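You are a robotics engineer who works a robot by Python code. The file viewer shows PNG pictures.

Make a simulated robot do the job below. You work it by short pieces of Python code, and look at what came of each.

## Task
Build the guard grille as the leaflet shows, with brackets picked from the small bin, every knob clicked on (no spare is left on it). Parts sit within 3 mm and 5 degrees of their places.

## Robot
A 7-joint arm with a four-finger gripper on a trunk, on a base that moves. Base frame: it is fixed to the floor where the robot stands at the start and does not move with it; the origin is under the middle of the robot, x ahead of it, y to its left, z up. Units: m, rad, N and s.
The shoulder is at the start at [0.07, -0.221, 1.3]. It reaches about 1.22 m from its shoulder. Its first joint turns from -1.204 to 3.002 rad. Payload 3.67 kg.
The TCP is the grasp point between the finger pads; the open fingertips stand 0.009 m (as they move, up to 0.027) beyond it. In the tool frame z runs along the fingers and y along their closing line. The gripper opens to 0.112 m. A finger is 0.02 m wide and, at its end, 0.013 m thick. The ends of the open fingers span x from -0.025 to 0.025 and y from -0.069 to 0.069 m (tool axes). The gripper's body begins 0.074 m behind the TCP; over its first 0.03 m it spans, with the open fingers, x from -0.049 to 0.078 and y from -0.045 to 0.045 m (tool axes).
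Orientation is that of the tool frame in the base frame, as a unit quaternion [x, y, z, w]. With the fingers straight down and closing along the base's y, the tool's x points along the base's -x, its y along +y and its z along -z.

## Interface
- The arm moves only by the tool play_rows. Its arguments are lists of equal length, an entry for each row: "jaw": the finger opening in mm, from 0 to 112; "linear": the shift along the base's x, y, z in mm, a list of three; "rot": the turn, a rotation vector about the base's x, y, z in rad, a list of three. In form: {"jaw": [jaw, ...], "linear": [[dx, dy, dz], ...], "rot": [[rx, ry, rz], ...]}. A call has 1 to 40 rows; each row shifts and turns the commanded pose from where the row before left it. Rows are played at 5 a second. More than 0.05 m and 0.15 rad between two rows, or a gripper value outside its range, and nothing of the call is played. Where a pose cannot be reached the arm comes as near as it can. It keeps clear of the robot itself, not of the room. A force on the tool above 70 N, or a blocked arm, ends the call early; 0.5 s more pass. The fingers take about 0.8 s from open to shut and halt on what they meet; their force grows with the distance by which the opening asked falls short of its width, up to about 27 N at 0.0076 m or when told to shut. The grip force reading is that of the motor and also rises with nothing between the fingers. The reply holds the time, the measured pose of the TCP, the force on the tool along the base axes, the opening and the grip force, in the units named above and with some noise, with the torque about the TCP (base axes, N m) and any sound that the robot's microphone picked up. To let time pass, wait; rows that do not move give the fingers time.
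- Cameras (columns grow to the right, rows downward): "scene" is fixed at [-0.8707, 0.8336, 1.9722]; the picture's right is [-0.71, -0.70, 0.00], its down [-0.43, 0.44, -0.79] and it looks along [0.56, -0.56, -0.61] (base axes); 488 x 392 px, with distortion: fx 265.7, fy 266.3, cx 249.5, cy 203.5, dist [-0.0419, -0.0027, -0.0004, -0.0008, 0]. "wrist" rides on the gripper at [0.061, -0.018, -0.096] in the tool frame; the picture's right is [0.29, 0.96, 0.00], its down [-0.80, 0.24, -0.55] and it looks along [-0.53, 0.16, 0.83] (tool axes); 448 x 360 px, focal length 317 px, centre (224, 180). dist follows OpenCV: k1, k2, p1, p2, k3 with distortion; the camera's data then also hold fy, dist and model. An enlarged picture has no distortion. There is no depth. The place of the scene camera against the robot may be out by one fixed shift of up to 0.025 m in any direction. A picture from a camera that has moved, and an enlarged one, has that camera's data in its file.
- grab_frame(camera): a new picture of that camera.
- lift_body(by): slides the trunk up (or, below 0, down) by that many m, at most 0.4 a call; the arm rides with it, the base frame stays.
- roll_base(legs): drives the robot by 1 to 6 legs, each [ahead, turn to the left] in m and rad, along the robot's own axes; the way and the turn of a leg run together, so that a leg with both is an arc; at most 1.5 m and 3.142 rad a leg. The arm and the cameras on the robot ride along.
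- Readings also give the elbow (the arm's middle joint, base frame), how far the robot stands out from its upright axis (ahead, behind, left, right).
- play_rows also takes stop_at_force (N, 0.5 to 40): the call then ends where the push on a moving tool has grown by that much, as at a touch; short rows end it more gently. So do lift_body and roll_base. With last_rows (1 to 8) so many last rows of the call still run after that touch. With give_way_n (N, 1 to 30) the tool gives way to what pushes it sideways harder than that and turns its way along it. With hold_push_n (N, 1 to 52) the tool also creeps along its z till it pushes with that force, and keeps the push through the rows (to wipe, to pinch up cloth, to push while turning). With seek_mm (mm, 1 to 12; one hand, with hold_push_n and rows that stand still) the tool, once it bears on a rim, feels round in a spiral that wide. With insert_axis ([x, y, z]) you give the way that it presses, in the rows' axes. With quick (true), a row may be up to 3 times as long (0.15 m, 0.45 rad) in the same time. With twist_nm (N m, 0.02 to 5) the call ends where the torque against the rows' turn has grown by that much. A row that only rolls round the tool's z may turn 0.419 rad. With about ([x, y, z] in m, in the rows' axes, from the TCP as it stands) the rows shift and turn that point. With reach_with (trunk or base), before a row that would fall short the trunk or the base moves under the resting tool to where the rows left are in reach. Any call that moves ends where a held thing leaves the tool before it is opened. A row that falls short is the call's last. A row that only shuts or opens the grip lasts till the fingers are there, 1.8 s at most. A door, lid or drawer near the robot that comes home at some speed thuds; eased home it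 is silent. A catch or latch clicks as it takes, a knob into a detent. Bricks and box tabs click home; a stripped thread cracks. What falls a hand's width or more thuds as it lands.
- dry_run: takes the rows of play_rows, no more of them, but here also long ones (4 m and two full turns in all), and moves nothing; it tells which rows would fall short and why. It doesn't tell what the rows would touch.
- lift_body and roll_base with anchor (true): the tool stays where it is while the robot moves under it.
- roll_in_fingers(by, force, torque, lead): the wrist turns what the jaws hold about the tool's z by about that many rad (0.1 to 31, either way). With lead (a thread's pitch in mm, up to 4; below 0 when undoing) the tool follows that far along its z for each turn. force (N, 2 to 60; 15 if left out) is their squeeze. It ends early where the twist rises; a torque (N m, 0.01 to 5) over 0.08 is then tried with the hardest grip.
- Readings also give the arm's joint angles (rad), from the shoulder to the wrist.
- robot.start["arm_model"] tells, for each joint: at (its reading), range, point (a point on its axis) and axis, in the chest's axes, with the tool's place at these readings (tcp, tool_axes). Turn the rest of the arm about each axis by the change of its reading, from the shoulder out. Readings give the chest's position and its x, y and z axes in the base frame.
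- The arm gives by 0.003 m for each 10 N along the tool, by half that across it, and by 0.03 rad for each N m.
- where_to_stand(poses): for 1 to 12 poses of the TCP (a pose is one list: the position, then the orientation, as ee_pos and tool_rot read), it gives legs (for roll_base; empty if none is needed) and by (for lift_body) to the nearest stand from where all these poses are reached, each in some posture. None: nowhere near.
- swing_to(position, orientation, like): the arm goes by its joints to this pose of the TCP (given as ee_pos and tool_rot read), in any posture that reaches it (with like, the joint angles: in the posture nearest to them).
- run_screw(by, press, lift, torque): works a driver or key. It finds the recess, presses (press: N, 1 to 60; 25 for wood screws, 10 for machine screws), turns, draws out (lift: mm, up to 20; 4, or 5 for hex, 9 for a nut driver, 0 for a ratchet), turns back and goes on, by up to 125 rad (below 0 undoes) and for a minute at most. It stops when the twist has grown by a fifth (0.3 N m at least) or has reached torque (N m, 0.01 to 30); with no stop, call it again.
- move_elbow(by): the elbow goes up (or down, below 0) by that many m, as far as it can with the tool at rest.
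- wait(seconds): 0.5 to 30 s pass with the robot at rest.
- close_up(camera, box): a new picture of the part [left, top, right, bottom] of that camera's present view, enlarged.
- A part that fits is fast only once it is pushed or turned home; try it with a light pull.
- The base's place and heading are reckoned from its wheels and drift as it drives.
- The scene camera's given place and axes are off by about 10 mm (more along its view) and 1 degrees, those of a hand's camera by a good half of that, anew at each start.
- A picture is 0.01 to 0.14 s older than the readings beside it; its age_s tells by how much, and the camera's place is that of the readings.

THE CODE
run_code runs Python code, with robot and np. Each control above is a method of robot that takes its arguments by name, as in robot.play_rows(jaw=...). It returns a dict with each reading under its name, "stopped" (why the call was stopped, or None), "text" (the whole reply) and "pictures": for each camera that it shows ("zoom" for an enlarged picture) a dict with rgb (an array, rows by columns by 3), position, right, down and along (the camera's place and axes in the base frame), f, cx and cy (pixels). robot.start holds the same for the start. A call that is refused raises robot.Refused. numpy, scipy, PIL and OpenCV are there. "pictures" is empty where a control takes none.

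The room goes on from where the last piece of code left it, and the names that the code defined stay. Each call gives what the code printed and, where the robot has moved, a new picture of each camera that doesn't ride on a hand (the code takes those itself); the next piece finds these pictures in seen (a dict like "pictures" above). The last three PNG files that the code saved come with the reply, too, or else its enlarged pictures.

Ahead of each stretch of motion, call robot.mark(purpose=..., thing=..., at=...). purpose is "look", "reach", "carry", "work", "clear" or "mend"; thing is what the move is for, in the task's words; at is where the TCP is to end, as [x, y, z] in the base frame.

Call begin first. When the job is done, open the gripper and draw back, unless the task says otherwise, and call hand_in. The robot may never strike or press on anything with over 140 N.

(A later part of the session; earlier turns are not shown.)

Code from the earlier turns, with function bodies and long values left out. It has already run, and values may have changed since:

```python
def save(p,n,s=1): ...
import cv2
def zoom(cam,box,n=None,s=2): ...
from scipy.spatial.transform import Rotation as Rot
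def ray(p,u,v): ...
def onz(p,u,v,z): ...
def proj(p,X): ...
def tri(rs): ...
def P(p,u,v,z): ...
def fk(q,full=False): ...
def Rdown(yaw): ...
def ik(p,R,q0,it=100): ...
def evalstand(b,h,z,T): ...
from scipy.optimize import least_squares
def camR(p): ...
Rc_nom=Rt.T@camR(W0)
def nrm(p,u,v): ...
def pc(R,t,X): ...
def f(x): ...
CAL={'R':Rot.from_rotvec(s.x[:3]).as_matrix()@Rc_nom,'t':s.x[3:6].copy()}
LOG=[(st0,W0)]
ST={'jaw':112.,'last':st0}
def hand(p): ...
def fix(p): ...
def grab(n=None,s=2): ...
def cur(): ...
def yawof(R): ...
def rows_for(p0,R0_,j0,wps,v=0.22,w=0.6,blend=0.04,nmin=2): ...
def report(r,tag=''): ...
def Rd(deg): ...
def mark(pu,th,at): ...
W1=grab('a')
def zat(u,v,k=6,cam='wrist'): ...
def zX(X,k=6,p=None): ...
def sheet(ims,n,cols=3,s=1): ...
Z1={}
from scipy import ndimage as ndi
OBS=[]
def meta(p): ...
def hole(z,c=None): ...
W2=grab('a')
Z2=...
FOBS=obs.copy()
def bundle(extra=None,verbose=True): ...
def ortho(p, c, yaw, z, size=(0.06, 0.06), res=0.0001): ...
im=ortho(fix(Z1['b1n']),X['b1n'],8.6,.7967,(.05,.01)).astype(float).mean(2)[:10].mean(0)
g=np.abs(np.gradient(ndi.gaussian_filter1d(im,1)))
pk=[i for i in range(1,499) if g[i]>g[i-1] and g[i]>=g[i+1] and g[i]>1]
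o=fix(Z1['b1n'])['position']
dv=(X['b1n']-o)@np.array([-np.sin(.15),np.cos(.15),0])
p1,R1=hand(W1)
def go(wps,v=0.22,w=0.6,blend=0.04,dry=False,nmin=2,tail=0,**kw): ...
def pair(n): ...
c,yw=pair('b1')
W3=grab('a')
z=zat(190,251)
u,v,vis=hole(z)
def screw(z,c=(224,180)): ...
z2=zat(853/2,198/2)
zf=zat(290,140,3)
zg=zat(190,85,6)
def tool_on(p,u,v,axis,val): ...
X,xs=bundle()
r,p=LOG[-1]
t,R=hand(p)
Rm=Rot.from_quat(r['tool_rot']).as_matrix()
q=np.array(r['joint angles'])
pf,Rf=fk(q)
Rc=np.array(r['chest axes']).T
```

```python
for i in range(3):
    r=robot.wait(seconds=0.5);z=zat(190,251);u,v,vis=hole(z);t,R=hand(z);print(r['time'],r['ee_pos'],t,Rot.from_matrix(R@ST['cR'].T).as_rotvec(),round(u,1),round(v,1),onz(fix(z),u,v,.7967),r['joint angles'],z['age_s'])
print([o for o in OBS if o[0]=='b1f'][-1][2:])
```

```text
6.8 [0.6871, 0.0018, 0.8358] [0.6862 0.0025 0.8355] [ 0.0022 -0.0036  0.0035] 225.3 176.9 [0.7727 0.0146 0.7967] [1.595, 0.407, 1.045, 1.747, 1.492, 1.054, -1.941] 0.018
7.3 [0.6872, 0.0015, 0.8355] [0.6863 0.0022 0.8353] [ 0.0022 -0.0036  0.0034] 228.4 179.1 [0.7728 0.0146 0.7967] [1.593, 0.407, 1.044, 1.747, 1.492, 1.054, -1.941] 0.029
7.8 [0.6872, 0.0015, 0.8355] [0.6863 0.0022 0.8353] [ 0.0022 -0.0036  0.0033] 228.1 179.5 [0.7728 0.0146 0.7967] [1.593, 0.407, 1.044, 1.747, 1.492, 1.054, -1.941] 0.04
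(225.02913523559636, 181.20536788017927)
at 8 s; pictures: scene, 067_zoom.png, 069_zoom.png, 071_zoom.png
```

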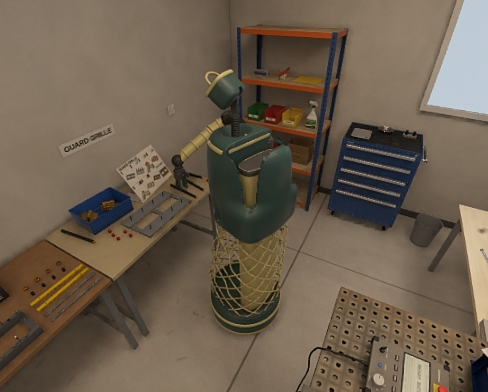

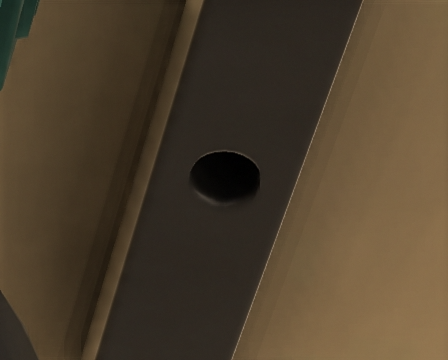

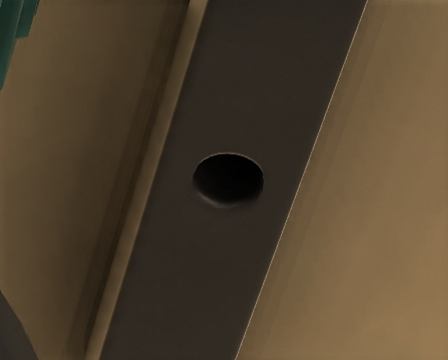

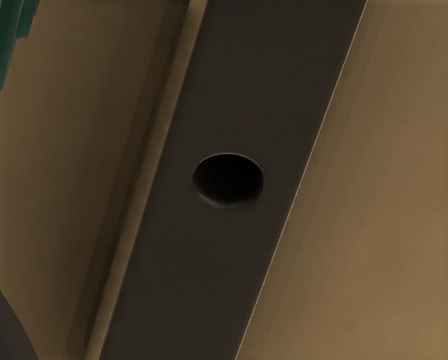

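```python
hand_cam=hand
def viewof(p):
    d=[np.linalg.norm(np.array(p['position'])-l[1]['position']) for l in LOG];return LOG[int(np.argmin(d))][0]
def hand_ee(p):
    r=viewof(p);return np.array(r['ee_pos']),Rot.from_quat(r['tool_rot']).as_matrix()
def hand_fk(p):
    r=viewof(p);pf,Rf=fk(np.array(r['joint angles']));Rc=np.array(r['chest axes']).T;return Rc@pf+r['chest position'],Rc@Rf
def hand_av(p):
    a,A=hand_cam(p);b,B=hand_ee(p);return (a+b)/2,Rot.from_matrix([A,B]).mean().as_matrix()
for h in (hand_ee,hand_fk,hand_av,hand_cam):
    hand=h;print(h.__name__);X,xs=bundle(verbose=False);print(xs[:12])
    e=[]
    for o in OBS: e.append((proj(fix(o[1]),X[o[0]])[0]-o[2:4])/o[1]['f']*1000)
    print(np.round(np.array(e),1).tolist(),np.sqrt(np.mean(np.square(e))))
hand=hand_cam
```

```text
hand_ee
[-0.0016 -0.0084  0.009   0.0587 -0.0222 -0.0987  0.0246  0.005   0.7938  0.8264  0.7907  0.1811]
[[-0.2, 0.2], [-0.1, -0.1], [-0.1, 0.5], [-0.1, 0.6], [0.2, 0.3], [-0.3, 0.9], [-0.4, 0.2], [-0.4, -2.1], [0.2, -0.4], [0.2, 0.4], [0.2, -1.2], [-0.0, 0.0], [0.0, -0.0], [1.0, -0.0], [-0.1, -0.2], [0.2, 0.3], [0.0, -0.0]] 0.5252825762530057
hand_fk
[-0.0009 -0.0038  0.0136  0.0583 -0.0218 -0.099   0.0246  0.005   0.7949  0.8275  0.7906  0.1795]
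[[0.4, -0.5], [0.5, 0.0], [0.7, -0.3], [0.0, -0.1], [0.4, 1.1], [0.9, 1.0], [-0.4, -0.6], [-0.1, -3.2], [-0.4, -0.0], [-0.5, 0.5], [-0.8, 0.3], [-0.0, 0.0], [0.0, -0.0], [-0.7, 0.8], [-0.5, -1.0], [0.5, 1.2], [-0.0, -0.0]] 0.7678361705247224
hand_av
[-0.0053 -0.0058  0.0088  0.0584 -0.0227 -0.0987  0.0246  0.0049  0.7954  0.8276  0.7926  0.1798]
[[0.2, -0.2], [0.1, -0.2], [0.8, 0.2], [0.0, -0.0], [0.0, 0.9], [0.8, 0.2], [0.0, -0.7], [0.5, -1.4], [-0.2, 0.0], [-0.1, 0.5], [-1.0, -0.4], [-0.0, 0.0], [0.0, -0.0], [-1.3, 1.2], [-0.0, -0.1], [0.1, 0.1], [-0.0, -0.0]] 0.5333206033196953
hand
[-0.0082 -0.0039  0.0092  0.0581 -0.0231 -0.0987  0.0246  0.0049  0.7968  0.8285  0.7948  0.1788]
[[0.5, -0.7], [0.3, -0.4], [1.4, -0.1], [0.1, -0.5], [-0.0, 1.3], [1.7, -0.4], [0.2, -1.5], [1.0, -0.8], [-0.5, 0.5], [-0.3, 0.7], [-2.1, 0.4], [-0.0, 0.0], [0.0, -0.0], [-5.1, 2.7], [0.1, 0.1], [-0.1, -0.2], [-0.0, 0.0]] 1.2138504314259466
at 8 s; pictures: none, as the robot has not moved
```

```python
def fuse(r,p):
    a,A=hand_cam(p);b=np.array(r['ee_pos']);B=Rot.from_quat(r['tool_rot']).as_matrix()
    return .4*a+.6*b,Rot.from_matrix([A,B]).mean(weights=[.4,.6]).as_matrix()
VIEW={}
for i,(r,p) in enumerate(LOG): VIEW[i]={'raw':fuse(r,p),'d':np.zeros(6)}
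for o in OBS: o[1]['vid']=int(np.argmin([np.linalg.norm(np.array(o[1]['position'])-l[1]['position']) for l in LOG]))
VIEW[4]={'raw':fuse(robot.wait(seconds=.5) if False else r_ if False else dict(ee_pos=[0.6872,0.0015,0.8355],tool_rot=LOG[-1][0]['tool_rot']),grab()),'d':np.zeros(6)}
ST['vid']=4
def vpose(i,d=None):
    t,R=VIEW[i]['raw'];d=VIEW[i]['d'] if d is None else d;return t+d[:3],Rot.from_rotvec(d[3:]).as_matrix()@R
def hand(p): return vpose(p['vid'])
def cur(): return vpose(ST['vid'])
def zoom(cam,box,n=None,s=2):
    p=robot.close_up(camera=cam,box=[float(b) for b in box])['pictures']['zoom'];p['vid']=ST['vid']
    if n: save(p,n,s)
    return p
def grab(n=None,s=2):
    p=robot.grab_frame(camera='wrist')['pictures']['wrist'];p['vid']=ST['vid']
    if n: save(p,n,s)
    return p
KEYS=('time','ee_pos','tool_rot','wrist_force','torque','gripper_width','grip_force','joint angles','elbow','trunk travel left (down, up)','robot x, y, heading','stands out','chest position','chest axes',"joints allow a turn about the tool's z of")
def report(r,tag=''):
    ST['last']=r;p=grab();LOG.append(({k:v for k,v in r.items() if k!='pictures'},meta(p)));ST['vid']+=1;VIEW[ST['vid']]={'raw':fuse(r,p),'d':np.zeros(6)};t,R=cur()
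    extra=[l for l in r['text'].split('\n') if not l.split(':')[0] in KEYS]
    print(tag,'t',r['time'],'p',t,'yaw %.2f'%yawof(R),'F',r['wrist_force'],'M',r['torque'],'w',r['gripper_width'],'g',r['grip_force'],'q',np.round(r['joint angles'],2),('STOP '+str(r['stopped'])) if r['stopped'] else '',extra or '')
    return r
from scipy.sparse import lil_matrix
def bundle(verbose=1):
    names=sorted(set(o[0] for o in OBS));ni={n:i for i,n in enumerate(names)};vids=sorted(set(o[1]['vid'] for o in OBS));vi={v:i for i,v in enumerate(vids)}
    nr=np.array([nrm(o[1],o[2],o[3]) for o in OBS]);oi=np.array([ni[o[0]] for o in OBS]);ov=np.array([vi[o[1]['vid']] for o in OBS])
    T0=np.array([VIEW[v]['raw'][0] for v in vids]);RR0=np.array([VIEW[v]['raw'][1] for v in vids])
    grp=lambda n:{'b':0,'s':1,'t':2}.get(n[0]);z0=[.795,.827,.792];X0=[]
    for n in names:
        o=[o for o in OBS if o[0]==n][0];X0+=list(onz(fix(o[1]),o[2],o[3],z0[grp(n)] if grp(n) is not None else .79))
    nv=len(vids)
    def f(x):
        Rc=Rot.from_rotvec(x[:3]).as_matrix()@Rc_nom;tc=x[3:6];D=x[16:16+6*nv].reshape(-1,6);Xa=x[16+6*nv:].reshape(-1,3)
        Rh=Rot.from_rotvec(D[:,3:]).as_matrix()@RR0;th=T0+D[:,:3]
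        Y=np.einsum('ni,nij->nj',Xa[oi]-(th+Rh@tc)[ov],(Rh@Rc)[ov])
        res=list(((Y[:,:2]/Y[:,2:]-nr)/np.hypot(.0005,.00012/Y[:,2:])).ravel())
        fp=np.array([[xx,y,.009] for y in(-.056,.056) for xx in(x[6],x[7],-x[7],-x[6])])
        res+=list(((pc(Rc,tc,fp)-FOBS)/0.0018).ravel())
        res+=list((D/np.array([.0004]*3+[.001]*3)).ravel())
        U=np.array([np.cos(x[14]),np.sin(x[14])]);V=np.array([-U[1],U[0]])
        for n in names:
            P_=Xa[ni[n]]
            if grp(n) is not None: res.append((P_[2]-x[8+grp(n)])/.0002)
            if n[0]=='b' and n[-1]=='n' and n[:-1]+'f' in ni: res.append((np.linalg.norm(P_-Xa[ni[n[:-1]+'f']])-x[11])/.0002)
            if n[0]=='s': res+=list((P_[:2]-x[12:14]-U*x[11]*(.5 if n[2]=='f' else -.5)-V*x[15]*(2.5-int(n[1])))/.0001)
        res+=[(x[9]-x[8]-.031)/.005,(x[10]-x[8])/.01,(x[15]-.104)/.002]
        return np.array(res)
    x0=np.r_[Rot.from_matrix(CAL['R']@Rc_nom.T).as_rotvec(),CAL['t'],.0247,.005,z0,.18,.6,.274,.29,.104,np.array([VIEW[v]['d'] for v in vids]).ravel(),X0]
    s=least_squares(f,x0,method='lm',x_scale=1e-3)
    sd=np.sqrt(np.diag(np.linalg.pinv(s.jac.T@s.jac)))
    CAL['R']=Rot.from_rotvec(s.x[:3]).as_matrix()@Rc_nom;CAL['t']=s.x[3:6].copy()
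    for v,d in zip(vids,s.x[16:16+6*nv].reshape(-1,6)): VIEW[v]['d']=d.copy()
    X=dict(zip(names,s.x[16+6*nv:].reshape(-1,3)))
    if verbose:
        print('x',s.x[:16]);print('sd',sd[:16]);rr=s.fun[:2*len(OBS)].reshape(-1,2)
        print('rms',rr.std(),'big',[(o[0],o[1]['vid'],np.round(r,1).tolist()) for o,r in zip(OBS,rr) if np.abs(r).max()>2])
        print('last view d',np.round(VIEW[vids[-1]]['d']*1000,1))
    if verbose>1:
        for n in names: print(n,X[n])
    return X,s.x[:16]
z=zat(190,251);u,v,vis=hole(z);OBS.append(('b1f',meta(z),u,v))
X,xs=bundle(2)
def to_true(p,R):   # command that should bring the true pose to (p,R), given the present offset
    t,Rn=cur();return np.array(p)+ST['cp']-t,ST['cR']@Rn.T@R
c,yw=pair('b1');print(c,yw,cur()[0])
gp,gR=to_true([c[0],c[1],.810],Rd(yw))
go([(gp,gR,40)],v=.06)
def jaw(j,tail=0):
    r=robot.play_rows(jaw=[j]*(1+tail),linear=[[0,0,0]]*(1+tail),rot=[[0,0,0]]*(1+tail));ST['jaw']=j;return report(r)
jaw(0)
W4=grab('a')
```

```text
x [-0.0042 -0.0075  0.0079  0.0585 -0.0226 -0.0986  0.0246  0.005   0.7951  0.827   0.7914  0.1803  0.6007  0.2753  0.2963  0.104 ]
sd [0.0015 0.0018 0.0013 0.0002 0.0003 0.0002 0.0001 0.0001 0.0008 0.0009 0.0011 0.0005 0.0012 0.003  0.003  0.002 ]
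rms 0.2536625027673955 big []
last view d [ 0.2  0.   0.2  0.  -0.1 -0. ]
b1f [0.7758 0.0151 0.7951]
b1n [ 0.5976 -0.0122  0.7951]
b2f [ 0.8133 -0.1047  0.7951]
b2n [ 0.6333 -0.1144  0.7952]
b3f [ 0.9571 -0.14    0.7951]
b3n [ 0.7891 -0.2054  0.7951]
s4f [0.7324 0.1524 0.827 ]
s4n [0.56   0.0998 0.827 ]
t1 [0.6393 0.0792 0.7914]
t2 [0.6776 0.0908 0.7914]
[0.6867 0.0014 0.7951] 8.710386200707383 [0.687  0.0018 0.8356]
 t 9.1 p [0.6856 0.0008 0.8107] yaw 8.80 F [0.2, 0.4, 0.3] M [0.0, 0.05, -0.03] w 0.0401 g 0.1 q [ 1.57  0.39  1.03  1.72  1.48  1.03 -1.94]  
   err mm [-1.5  0.8  1.2] mrad [ 4.1 -1.9  5.4]
 t 9.9 p [0.6871 0.0006 0.8122] yaw 8.39 F [-0.2, -0.2, 0.5] M [0.05, -0.19, -0.01] w 0.0152 g 27.1 q [ 1.57  0.4   1.03  1.72  1.48  1.03 -1.94]  ['mean force: [-0.03, 0.28, 0.22]']
at 10 s; pictures: scene, a.png
```

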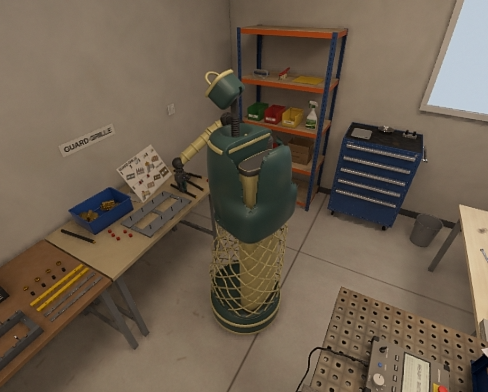

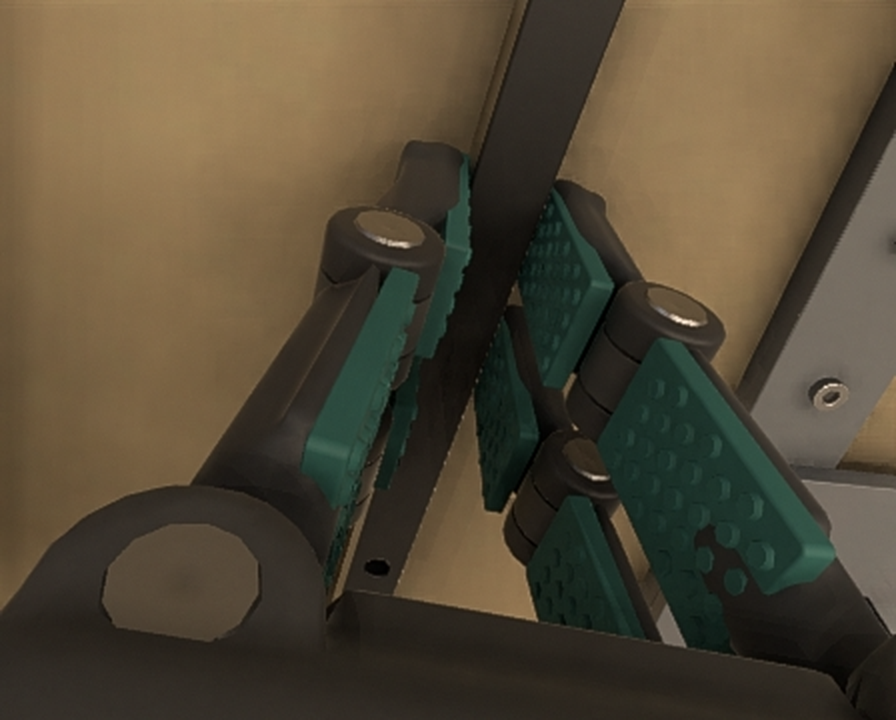

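```python
zh=zat(188,283);u,v,vis=hole(zh);zs=zat(414,197)
sheet([vis,zs['rgb']],'a',2,1.5)
print('hole world',onz(fix(zh),u,v,.7951),'tool',tool_on(zh,u,v,2,.0165))
def toolview(p): return dict(p,position=CAL['t'],right=CAL['R'][:,0],down=CAL['R'][:,1],along=CAL['R'][:,2])
def tool_profile(x,z,yr=(-.016,.016),k=6,dx=.002):
    g=grab();u,v=proj(toolview(g),[x,np.mean(yr),z])[0];p=zat(u,v,k);ys=np.arange(yr[0],yr[1],5e-5);pr=0
    for xx in np.linspace(x-dx,x+dx,9):
        uv=proj(toolview(p),np.c_[np.full_like(ys,xx),ys,np.full_like(ys,z)]).astype(np.float32)-.5
        pr=pr+cv2.remap(p['rgb'].astype(np.float32),uv[None,:,0],uv[None,:,1],cv2.INTER_LINEAR,borderMode=cv2.BORDER_REPLICATE)[0]/9
    return ys,pr
def edges(ys,pr,thr=1.0):
    g=np.gradient(ndi.gaussian_filter1d(pr.mean(1),2));a=np.abs(g);return [(round(ys[i]*1000,2),round(float(g[i]),1)) for i in range(1,len(g)-1) if a[i]>a[i-1] and a[i]>=a[i+1] and a[i]>thr]
for x in(.046,.035,-.06,-.075): print(x,edges(*tool_profile(x,.0165,k=4),.6))
```

```text
hole world [0.7766 0.0142 0.7951] tool [-0.09    0.0003  0.0165]
0.046 [(np.float64(-11.2), -0.9), (np.float64(-9.5), -1.9), (np.float64(-9.2), 1.8), (np.float64(-7.55), -6.6), (np.float64(-6.8), 1.6), (np.float64(7.0), -0.9), (np.float64(7.3), 8.8), (np.float64(8.15), 1.0), (np.float64(9.3), 1.0)]
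0.035 [(np.float64(-11.3), -0.7), (np.float64(-9.5), -0.9), (np.float64(-9.2), 1.8), (np.float64(-7.5), -6.6), (np.float64(-6.8), 1.1), (np.float64(7.35), 8.4), (np.float64(8.25), 0.8), (np.float64(9.45), 0.8)]
-0.06 [(np.float64(-14.95), -1.7), (np.float64(-12.65), -2.0), (np.float64(-12.2), -1.9), (np.float64(-11.9), 1.4), (np.float64(-11.65), -3.0), (np.float64(-10.55), 5.3), (np.float64(-8.15), -0.9), (np.float64(-7.9), 1.2), (np.float64(-7.25), -5.3), (np.float64(-6.4), 0.8), (np.float64(7.5), 7.3), (np.float64(7.8), -1.6), (np.float64(8.9), 0.7), (np.float64(10.6), 0.7)]
-0.075 [(np.float64(-14.15), 1.2), (np.float64(-13.85), -3.7), (np.float64(-12.95), 1.4), (np.float64(-12.65), -2.2), (np.float64(-12.35), 1.3), (np.float64(-12.1), -2.7), (np.float64(-11.0), 0.8), (np.float64(-10.55), 2.1), (np.float64(-9.2), 6.9), (np.float64(-7.25), -7.7), (np.float64(7.5), 7.4), (np.float64(7.8), -2.5), (np.float64(8.95), 0.6), (np.float64(10.75), 0.7)]
at 10 s; pictures: a.png
```

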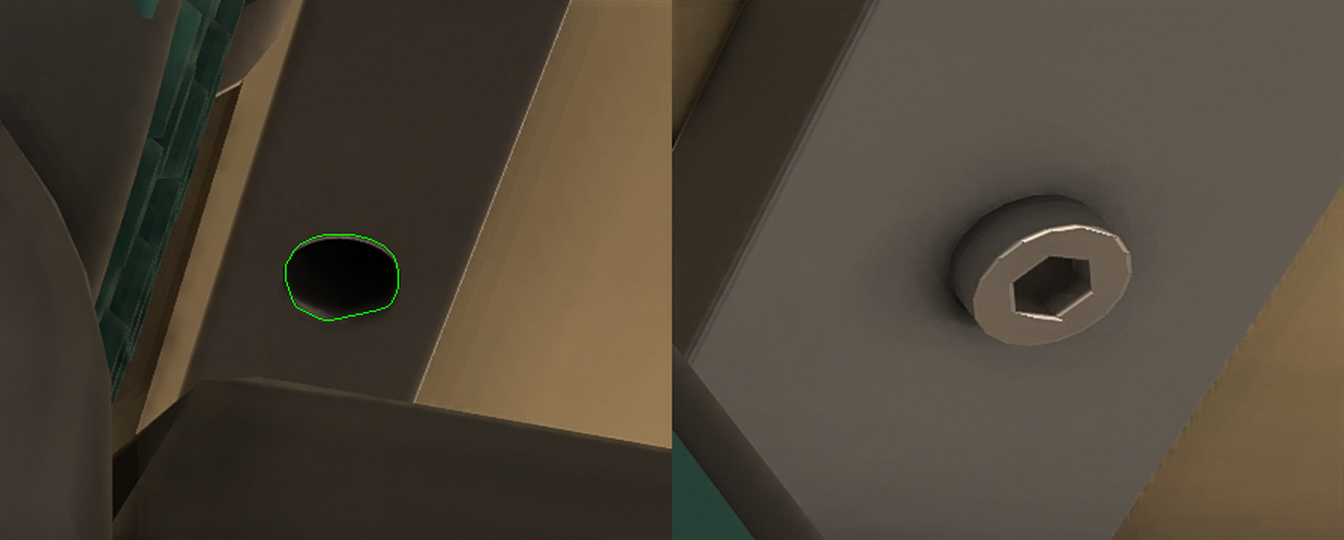

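```python
OBS.append(('t2',meta(zs),(1053-672)/1.5,285.5/1.5))
def UV():
    return np.array([np.cos(xs[14]),np.sin(xs[14]),0]),np.array([-np.sin(xs[14]),np.cos(xs[14]),0])
def stud(i,e=0):
    U,V=UV();return np.r_[xs[12:14],xs[9]]+U*xs[11]*.5*e+V*xs[15]*(2.5-i)
U,V=UV();yF=np.degrees(xs[14]);Z=np.array([0,0,1.])
def atz(p,z): return np.array([p[0],p[1],z])
mark('carry','bar',atz(stud(2),.83))
go([(atz(ST['cp'],.91),ST['cR'],0),(atz(stud(2.45)-.07*U,.93),Rd(yF),0)],v=.2,blend=.05)
W5=grab('a')
for i in (1,2,3,4):
    for e in(-1,1): print(i,e,proj(fix(W5),stud(i,e))*2)
```

```text
t 12.9 p [0.5324 0.2611 0.9332] yaw 16.90 F [0.2, 0.4, -2.8] M [0.03, 0.0, -0.02] w 0.0152 g 27.0 q [ 1.66 -0.01  1.19  1.79  1.58  1.18 -1.65]  
   err mm [0.2 1.3 3.2] mrad [-2.  -1.9 -1.3]
1 -1 [[899.2376 227.4251]]
1 1 [[657.9172 557.0558]]
2 -1 [[620.5096 140.7488]]
2 1 [[457.0139 516.8088]]
3 -1 [[292.2586  38.6723]]
3 1 [[232.7572 471.8835]]
4 -1 [[-100.0007  -83.3089]]
4 1 [[-19.176  421.4137]]
at 13 s; pictures: scene, a.png
```

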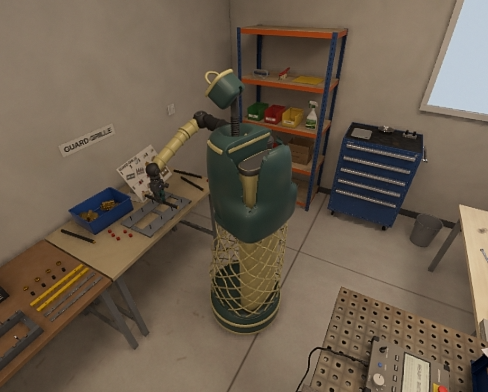

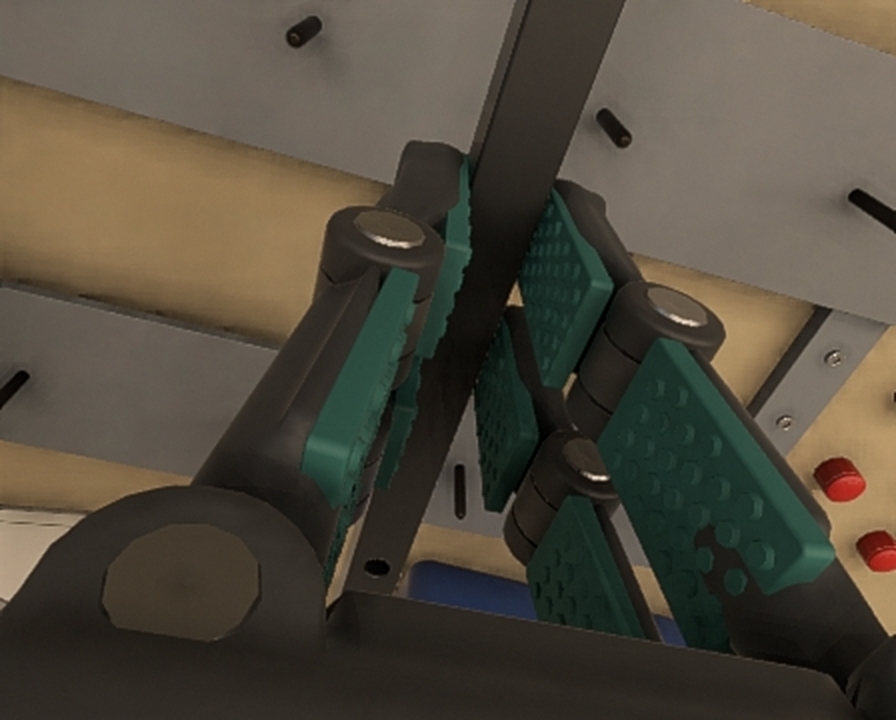

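```python
Z5={n:zat(u/2,v/2) for n,(u,v) in {'s3n':(303,33),'s2n':(615,130),'s2f':(460,492),'t3':(834,357),'t4':(785,423),'h':(376,566)}.items()}
def bright(im,g=2.0): return np.clip(255*(im/255.)**(1/g)*1.1,0,255).astype(np.uint8)
sheet([bright(z['rgb']) for z in list(Z5.values())[:3]],'a',3,1.3)
sheet([z['rgb'] for z in list(Z5.values())[3:]],'b',3,1)
u,v,_=hole(Z5['h']);print(tool_on(Z5['h'],u,v,2,.0165))
```

```text
[-0.0899  0.0003  0.0165]
at 13 s; pictures: a.png, b.png
```

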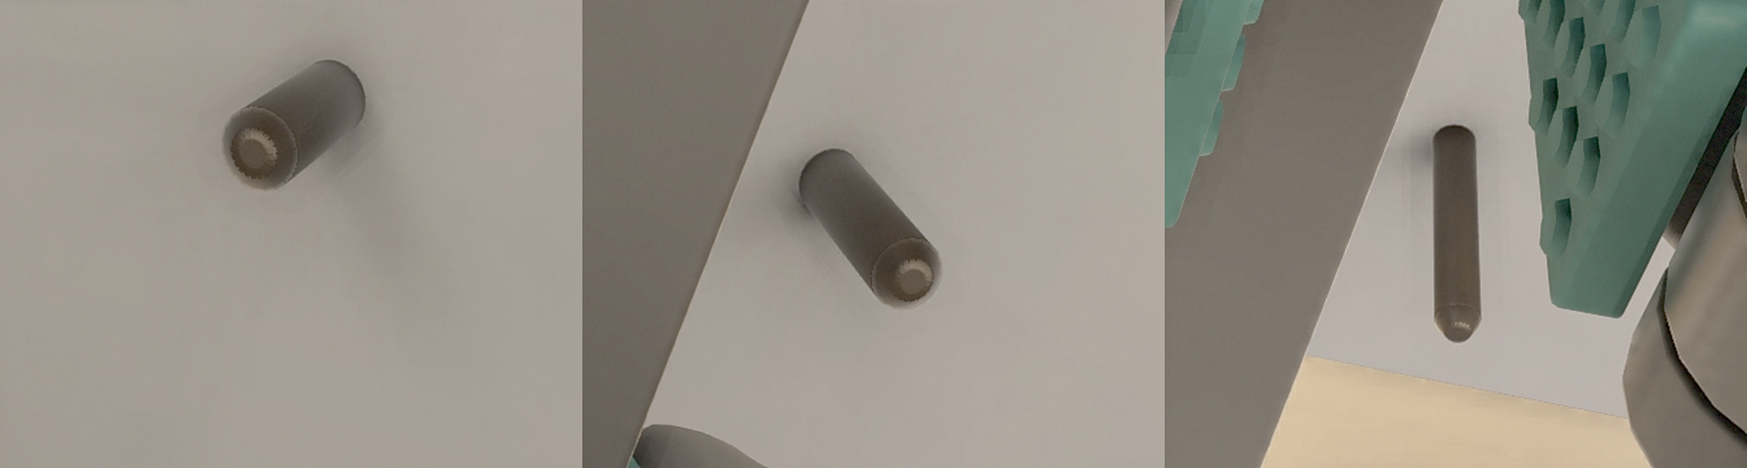

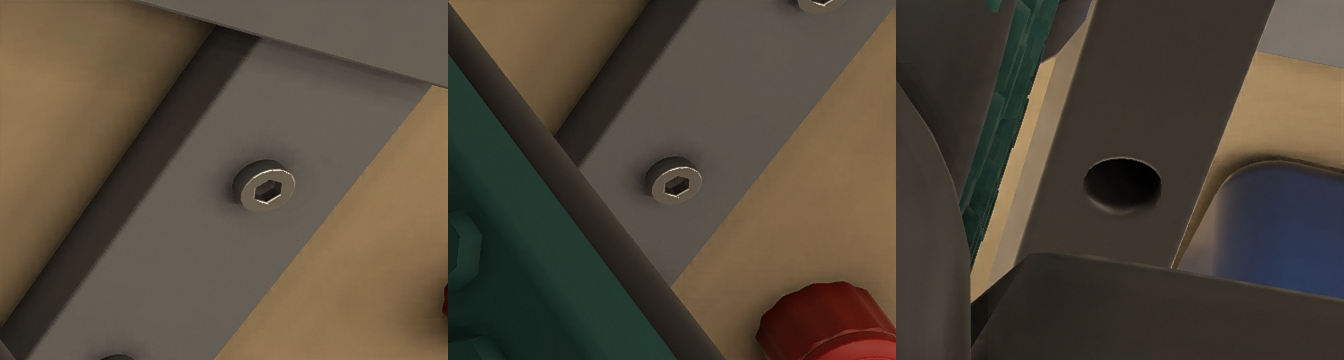

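```python
for n,(u,v) in {'s3n':(253/1.3,153/1.3),'s2n':((913-582.4)/1.3,280/1.3),'s2f':((1459-1164.8)/1.3,334/1.3),'t3':(268,191),'t4':(229,186.5)}.items(): OBS.append((n,meta(Z5[n]),u,v))
X,xs=bundle(2)
U,V=UV();yF=np.degrees(xs[14])
for n in('t1','t2','t3','t4'): d=X[n]-stud(2.5);print(n,d@U,d@V)
# plate height from the stud feet
for n,(u,v) in {'s3n':(329/1.3,102/1.3),'s2n':((831-582.4)/1.3,184/1.3),'s2f':((1454-1164.8)/1.3,140/1.3)}.items(): print(tri([ray(fix(Z5[n]),u,v),(X[n],Z)]))
print(tri([ray(fix(Z2['s4n']),316/2,271/2),(X['s4n'],Z)]),tri([ray(fix(Z2['s4f']),396/2,216/2),(X['s4f'],Z)]))
```

```text
x [-0.0046 -0.008   0.0079  0.0586 -0.0227 -0.0986  0.0246  0.005   0.7954  0.8274  0.7918  0.1801  0.6001  0.2764  0.2976  0.105 ]
sd [0.0014 0.0015 0.001  0.0002 0.0002 0.0002 0.0001 0.0001 0.0006 0.0005 0.0009 0.0004 0.0004 0.0005 0.0014 0.0002]
rms 0.24704313802025246 big []
last view d [-0.1  0.1 -0.   0.1  0.1 -0.3]
b1f [0.7758 0.015  0.7954]
b1n [ 0.5977 -0.0123  0.7954]
b2f [ 0.8132 -0.1047  0.7954]
b2n [ 0.6334 -0.1143  0.7954]
b3f [ 0.9569 -0.1399  0.7954]
b3n [ 0.7891 -0.2053  0.7954]
s2f [0.6708 0.3529 0.8274]
s2n [0.4986 0.3001 0.8274]
s3n [0.5294 0.1998 0.8274]
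s4f [0.7324 0.1522 0.8274]
s4n [0.5602 0.0994 0.8275]
t1 [0.6394 0.079  0.7917]
t2 [0.6776 0.0907 0.7918]
t3 [0.5224 0.4614 0.7918]
t4 [0.5606 0.4732 0.7918]
t1 -0.02034732457380179 -0.20013918700996958
t2 0.01968702561727995 -0.20020651289976807
t3 -0.020045643965477707 0.19971441193744813
t4 0.019993110837405563 0.19979740847831912
(array([0.5295, 0.1999, 0.7962]), [0.00010557131897636254, 0.00010557131897620624])
(array([0.4987, 0.3001, 0.7954]), [8.020749995966998e-05, 8.020749995958602e-05])
(array([0.6708, 0.3529, 0.7942]), [1.8801360025907173e-05, 1.8801360025968648e-05])
Traceback (most recent call last):
  File "code25", line 8, in <module>
    print(tri([ray(fix(Z2['s4n']),316/2,271/2),(X['s4n'],Z)]),tri([ray(fix(Z2['s4f']),396/2,216/2),(X['s4f'],Z)]))
                   ~~~^^^^^^^^^^^
  File "code11", line 10, in fix
    t,Rh=hand(p); Rc=Rh@CAL['R']; q=dict(p); q.update(position=t+Rh@CAL['t'],right=Rc[:,0],down=Rc[:,1],along=Rc[:,2]); return q
         ~~~~^^^
  File "code21", line 12, in hand
    def hand(p): return vpose(p['vid'])
                              ~^^^^^^^
KeyError: 'vid'
at 13 s; pictures: none, as the robot has not moved
```

```python
go([(atz(stud(2),.885)+[0,-.001,0],Rd(yF),0),(atz(stud(2),.864)+[0,-.001,0],Rd(yF),0)],v=.15,blend=.03)
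W6=grab('a')
for i in (1,2,3,4):
    for e in(-1,1): print(i,e,proj(fix(W6),stud(i,e))*2)
t,R=cur();print((t-stud(2))@U,(t-stud(2))@V,yawof(R)-yF,R[:,2])
```

```text
t 14.8 p [0.5849 0.3253 0.8673] yaw 16.86 F [-0.4, 0.1, -2.3] M [-0.01, 0.02, 0.0] w 0.0152 g 26.5 q [ 1.56 -0.14  1.16  1.5   1.58  1.16 -1.79]  
   err mm [ 0.2 -0.2  3.3] mrad [-2.  -1.6 -3.3]
1 -1 [[1158.508   -34.1957]]
1 1 [[689.5641 565.8696]]
2 -1 [[ 642.6948 -248.6595]]
2 1 [[387.7812 506.2101]]
3 -1 [[ -73.1092 -546.275 ]]
3 1 [[ 31.5245 435.7816]]
4 -1 [[-1133.1844  -987.0309]]
4 1 [[-395.4186  351.3791]]
-0.00017498248916447844 -0.0012206259194846652 -0.18702745461526504 [ 0.0016 -0.002  -1.    ]
at 15 s; pictures: scene, a.png
```

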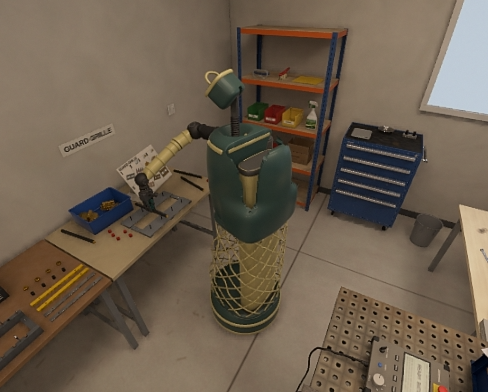

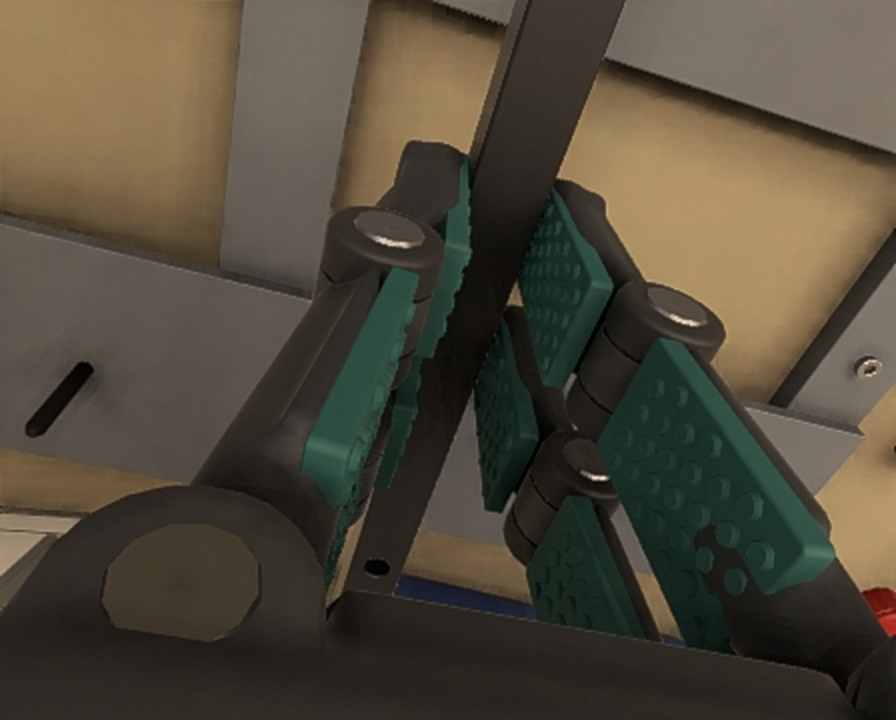

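```python
def studfit(z,Xs,show=None):
    # fit the stud's silhouette (shift across/along in the picture); returns the tip pixel
    p=fix(z);an=np.linspace(0,2*np.pi,48,endpoint=False);ring=np.c_[np.cos(an),np.sin(an),0*an]
    prof=[(-.032,.003),(-.004,.003),(-.0006,.0018),(0,.0012)]
    pts=np.vstack([Xs+ring*r+Z*h for h,r in prof]);uv=proj(p,pts);hull=cv2.convexHull(uv.astype(np.float32))[:,0]
    g=z['rgb'].astype(np.float32).mean(2);tip=proj(p,Xs)[0]
    M=np.zeros((360*4,448*4),np.uint8);cv2.fillConvexPoly(M,np.round(hull*4-.5).astype(np.int32),255);M=cv2.resize(M,(448,360),interpolation=cv2.INTER_AREA).astype(np.float32)/255
    K=cv2.GaussianBlur(M,(0,0),1)-cv2.GaussianBlur(M,(0,0),4)
    Gp=cv2.copyMakeBorder(np.log(g+10),40,40,40,40,cv2.BORDER_REPLICATE);c=-cv2.matchTemplate(Gp,K,cv2.TM_CCORR);j,i=np.unravel_index(c.argmax(),c.shape);d=np.array([i-40,j-40.])
    vis=bright(z['rgb']);cv2.polylines(vis,[np.round(hull+d-.5).astype(np.int32)],True,(0,255,0),1)
    return tip+d,d,vis
za=zX(stud(3,1)-Z*.014);tp,d,vis=studfit(za,stud(3,1));print(tp,d)
zb=zX(X['t4']);print(proj(fix(zb),X['t4']))
sheet([vis,zb['rgb']],'a',2,1.5)
OBS.append(('s3f',meta(za),*tp));X,xs=bundle();U,V=UV();yF=np.degrees(xs[14])
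t,R=cur();print((t-stud(2))@U,(t-stud(2))@V,yawof(R)-yF,R[:,2])
```

```text
[ 96.3679 263.173 ] [ 2. -8.]
[[370.7005 179.9255]]
x [-0.0042 -0.008   0.0076  0.0586 -0.0227 -0.0986  0.0246  0.005   0.7954  0.8273  0.7917  0.18    0.6     0.2763  0.2978  0.105 ]
sd [0.0013 0.0014 0.001  0.0002 0.0002 0.0002 0.0001 0.0001 0.0006 0.0004 0.0009 0.0003 0.0004 0.0003 0.0014 0.0002]
rms 0.24610601616519684 big []
last view d [ 0.2  0.1  0.2 -0.1 -0.2  0.2]
0.0002455899169050784 -0.001179747933542683 -0.19072199141803026 [ 0.0018 -0.0021 -1.    ]
at 15 s; pictures: a.png
```

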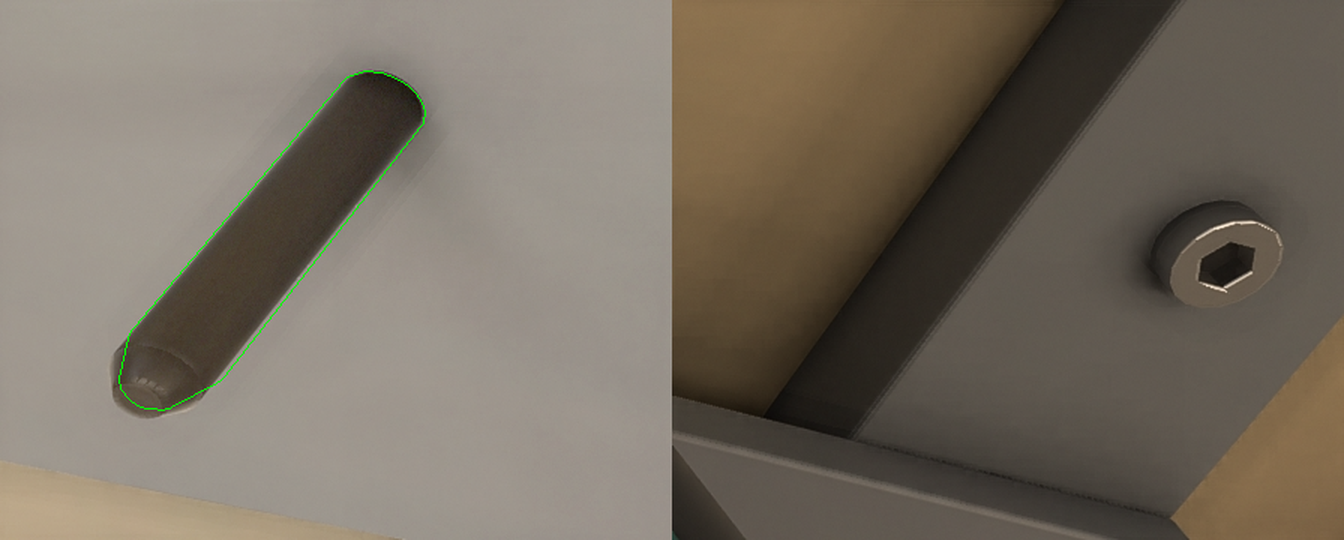

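```python
OBS.append(('t4',meta(zb),(1226-672)/1.5,265/1.5))
a,A=to_true(atz(stud(2),.862),Rd(yF));b,_=to_true(atz(stud(2),.8255),Rd(yF))
r=go([(a,A,0),(b,A,0)],v=.03,blend=.002,stop_at_force=8)
W7=grab('a')
```

```text
t 17.5 p [0.586  0.3266 0.8269] yaw 17.37 F [-0.3, -0.3, -1.5] M [0.05, -0.01, 0.0] w 0.0152 g 27.1 q [ 1.51 -0.16  1.12  1.46  1.55  1.13 -1.81] STOP stopped in row 10: the force on the tool changed by as much as was asked; the commanded pose now lies on the row's line, as far along as the tool got ["stopped in row 10: the force on the tool changed by as much as was asked; the commanded pose now lies on the row's line, as far along as the tool got"]
   err mm [ 1.9 -0.   4.9] mrad [-4.7 -2.5  2.3]
at 18 s; pictures: scene, a.png
```

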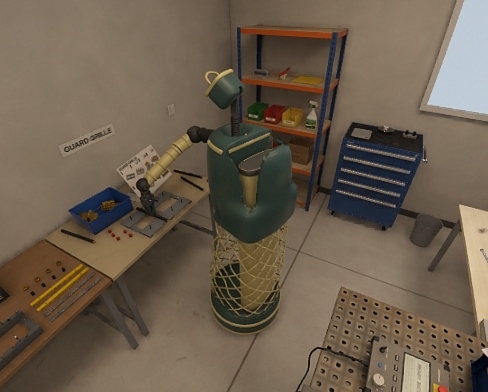

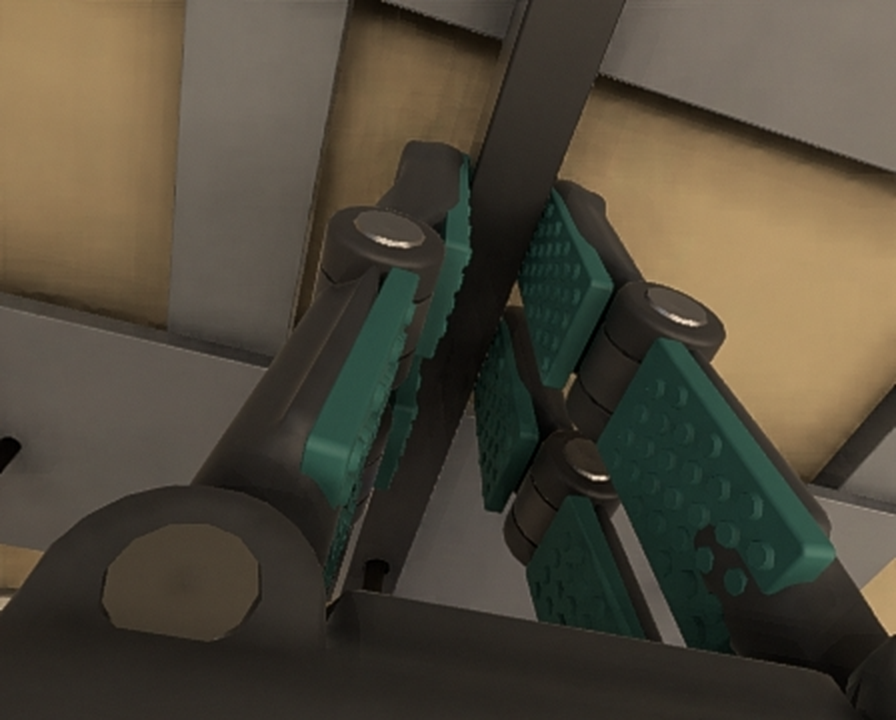

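```python
ST['cp']=np.array([b[0],b[1],cur()[0][2]]);ST['cR']=A
mark('clear','bar',atz(ST['cp'],.89))
jaw(40)
c,yw=pair('b2');print(c,yw)
mark('reach','bar',atz(c,.811))
go([(atz(ST['cp'],.90),ST['cR'],44),(atz(c,.90),Rd(yw),44),(atz(c,.838),Rd(yw),44)],v=.24,blend=.06)
W8=grab('a');zoom('scene',[118,184,198,242],'b')
zh=zX(X['b2f']);u,v,vis=hole(zh,proj(fix(zh),X['b2f'])[0]);print(onz(fix(zh),u,v,xs[8]),X['b2f'])
```

```text
t 18.1 p [0.5864 0.3271 0.8267] yaw 17.27 F [0.3, -0.2, 0.2] M [0.02, 0.02, -0.01] w 0.0402 g 0.1 q [ 1.51 -0.16  1.12  1.46  1.56  1.13 -1.81]  ['mean force: [0.12, -0.35, -0.47]']
[ 0.7232 -0.1095  0.7954] 3.0994183691738333
 t 21.4 p [ 0.7238 -0.1098  0.837 ] yaw 3.32 F [0.1, -0.6, -0.1] M [0.0, 0.01, -0.02] w 0.0434 g 0.0 q [ 1.61  0.56  1.01  1.72  1.52  1.03 -2.04]  
   err mm [ 0.6 -0.3 -1. ] mrad [-2.5  4.1  3.8]
[ 0.8122 -0.1043  0.7954] [ 0.8131 -0.1047  0.7954]
at 21 s; pictures: scene, a.png, b.png
```

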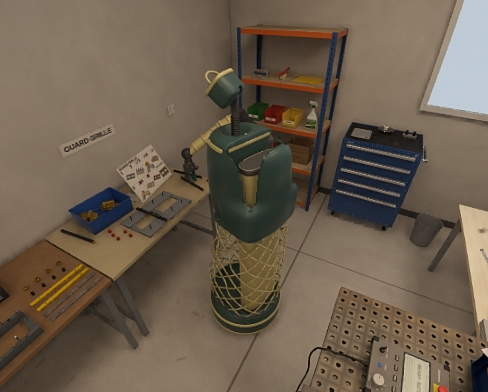

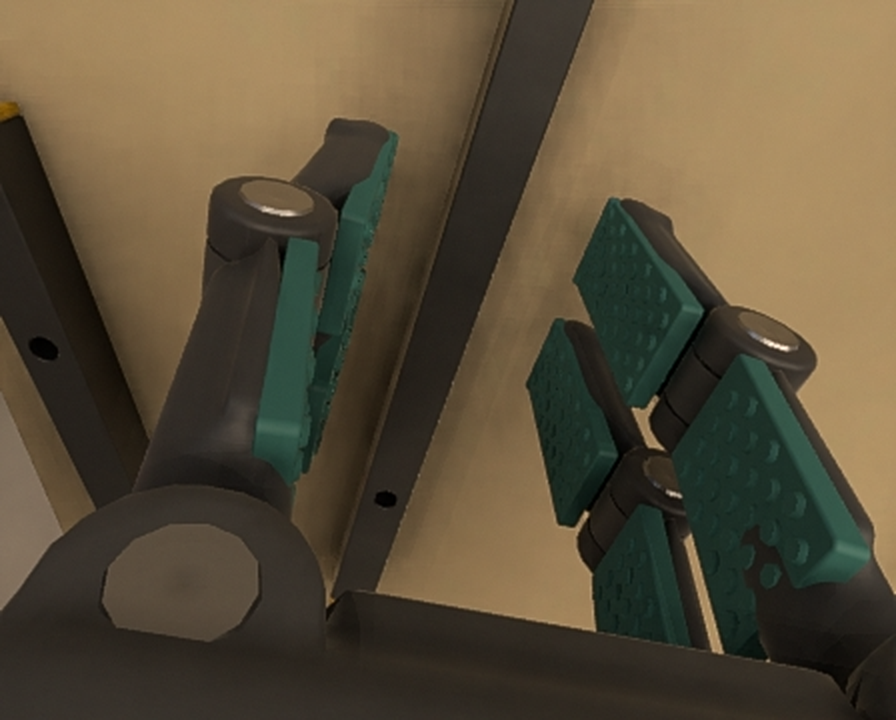

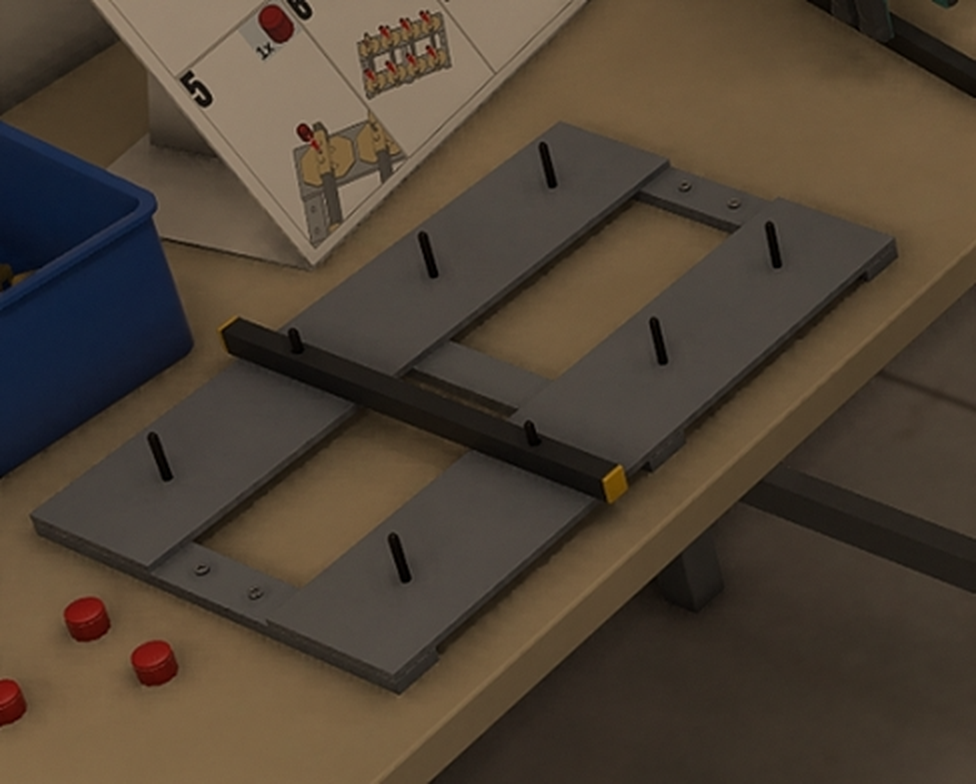

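```python
OBS.append(('b2f',meta(zh),u,v))
z=zX(X['b3n']);u,v,vis=hole(z,proj(fix(z),X['b3n'])[0]);OBS.append(('b3n',meta(z),u,v))
X,xs=bundle();U,V=UV();yF=np.degrees(xs[14])
def go(wps,v=0.22,w=0.6,blend=0.04,dry=False,nmin=2,tail=0,pre=None,post=None,**kw):
    rows=rows_for(ST['cp'],ST['cR'],pre if pre is not None else ST['jaw'],wps,v,w,blend,nmin)
    def still(j,i):
        rows['jaw'].insert(i,j);rows['linear'].insert(i,[0,0,0]);rows['rot'].insert(i,[0,0,0])
    if pre is not None: still(pre,0)
    for i in range(tail): still(rows['jaw'][-1],99)
    if post is not None: still(post,99)
    if dry: print(len(rows['jaw']),robot.dry_run(**rows)['text']);return
    r=robot.play_rows(**rows,**kw);ST['jaw']=rows['jaw'][-1];ST['cp']=np.array(wps[-1][0],float);ST['cR']=wps[-1][1];report(r)
    t,R=cur()
    print('   err mm',np.round((t-ST['cp'])*1000,1),'mrad',np.round(Rot.from_matrix(R@ST['cR'].T).as_rotvec()*1000,1))
    if r['stopped']:
        if 'stop_at_force' in kw and 'as was asked' in r['stopped']:
            ax=ST['cR'][:,2];ST['cp']=ST['cp']+ax*((t-ST['cp'])@ax)
        else: ST['cp'],ST['cR']=t,R
    return r
def held_bar():
    zt_=cur()[0][2]-xs[8];z=zat(188,283);u,v,vis=hole(z);h=tool_on(z,u,v,2,zt_);print('held: top',zt_,'hole',h)
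    for x in(.046,-.07): print(x,[(float(a),b) for a,b in edges(*tool_profile(x,zt_,k=4),4)])
    return h
c,yw=pair('b2');gp,gR=to_true(atz(c,.8115),Rd(yw))
go([(gp,gR,36)],v=.08);jaw(0)
h=held_bar()
```

```text
x [-0.0046 -0.0075  0.0076  0.0585 -0.0227 -0.0986  0.0246  0.005   0.7955  0.8273  0.7915  0.1799  0.5999  0.2763  0.2975  0.1049]
sd [0.0012 0.0013 0.0009 0.0002 0.0002 0.0002 0.0001 0.0001 0.0005 0.0004 0.0008 0.0003 0.0003 0.0003 0.0012 0.0002]
rms 0.26782322449682194 big []
last view d [ 0.3 -0.2  0.2  0.  -0.2 -0.2]
 t 22.4 p [ 0.7225 -0.1093  0.8122] yaw 2.78 F [0.4, 0.6, -0.7] M [-0.01, -0.03, 0.05] w 0.0368 g 0.0 q [ 1.58  0.55  1.    1.7   1.5   1.   -2.02]  
   err mm [ 0.4 -0.4 -0.1] mrad [-0.6  0.3 -2.5]
 t 23.2 p [ 0.7229 -0.1095  0.8119] yaw 2.96 F [-0.1, 0.1, 0.6] M [-0.01, 0.11, 0.11] w 0.0151 g 26.4 q [ 1.58  0.55  1.    1.7   1.5   1.   -2.02]  ['mean force: [-0.19, -0.02, 0.13]']
held: top 0.016388177567476014 hole [-0.089   0.0001  0.0164]
0.046 [(-7.65, -5.9), (7.2, 7.4)]
-0.07 [(-7.35, -8.2), (7.25, 7.2)]
at 23 s; pictures: scene, 128_zoom.png, 130_zoom.png, 132_zoom.png
```

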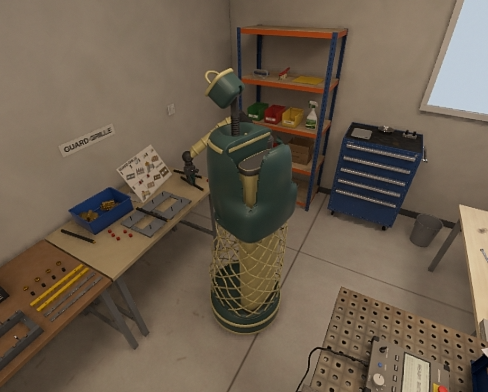

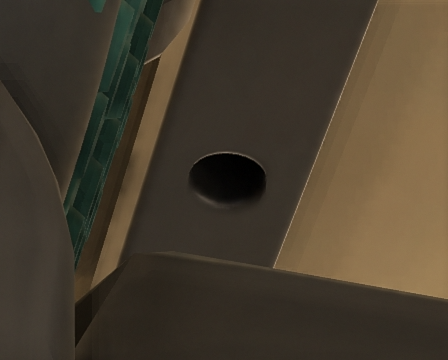

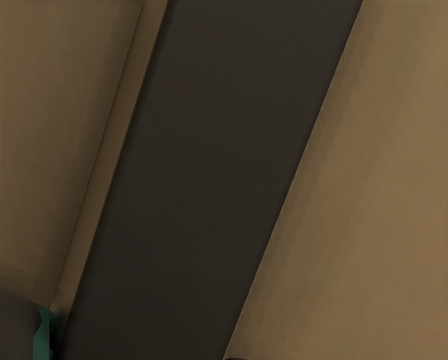

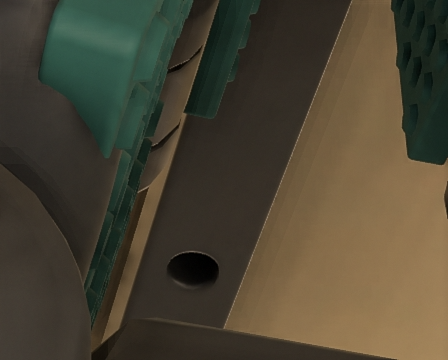

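```python
def bar_hover(i,h):
    tg=stud(i)+U*(0.090+h[0])*.8
    mark('carry','bar',atz(tg,.827))
    go([(atz(ST['cp'],.905),ST['cR'],0),(atz(tg,.905),Rd(yF),0),(atz(tg,.864),Rd(yF),0)],v=.22,blend=.05)
    t,R=cur();print('off',(t-tg)@U,(t-tg)@V,yawof(R)-yF,R[:,2]);return tg
def bar_down(tg,h):
    zs=.7955+.015+h[2]
    a,A=to_true(atz(tg,zs+.035),Rd(yF));b,_=to_true(atz(tg,zs-.002),Rd(yF))
    r=go([(a,A,0),(b,A,0)],v=.03,blend=.002,stop_at_force=6);print('seat z expected',zs,'got',cur()[0][2]);return r
tg=bar_hover(3,h)
W=grab('a')
za=zX(stud(4,1)-Z*.014);tp,d,vis=studfit(za,stud(4,1));print(tp,d);sheet([vis],'b',1)
```

```text
t 26.5 p [0.6181 0.2279 0.8656] yaw 17.13 F [-0.1, -0.3, -1.8] M [-0.03, -0.01, 0.01] w 0.0151 g 27.0 q [ 1.59  0.03  1.11  1.63  1.56  1.11 -1.84]  
   err mm [2.  1.5 1.6] mrad [ 2.5 -1.8  1.4]
off 0.0023737757285241952 0.0008326544230591135 0.08042142963454424 [ 0.0018  0.0025 -1.    ]
[ 52.194  275.8087] [2. 4.]
at 26 s; pictures: scene, a.png, b.png
```

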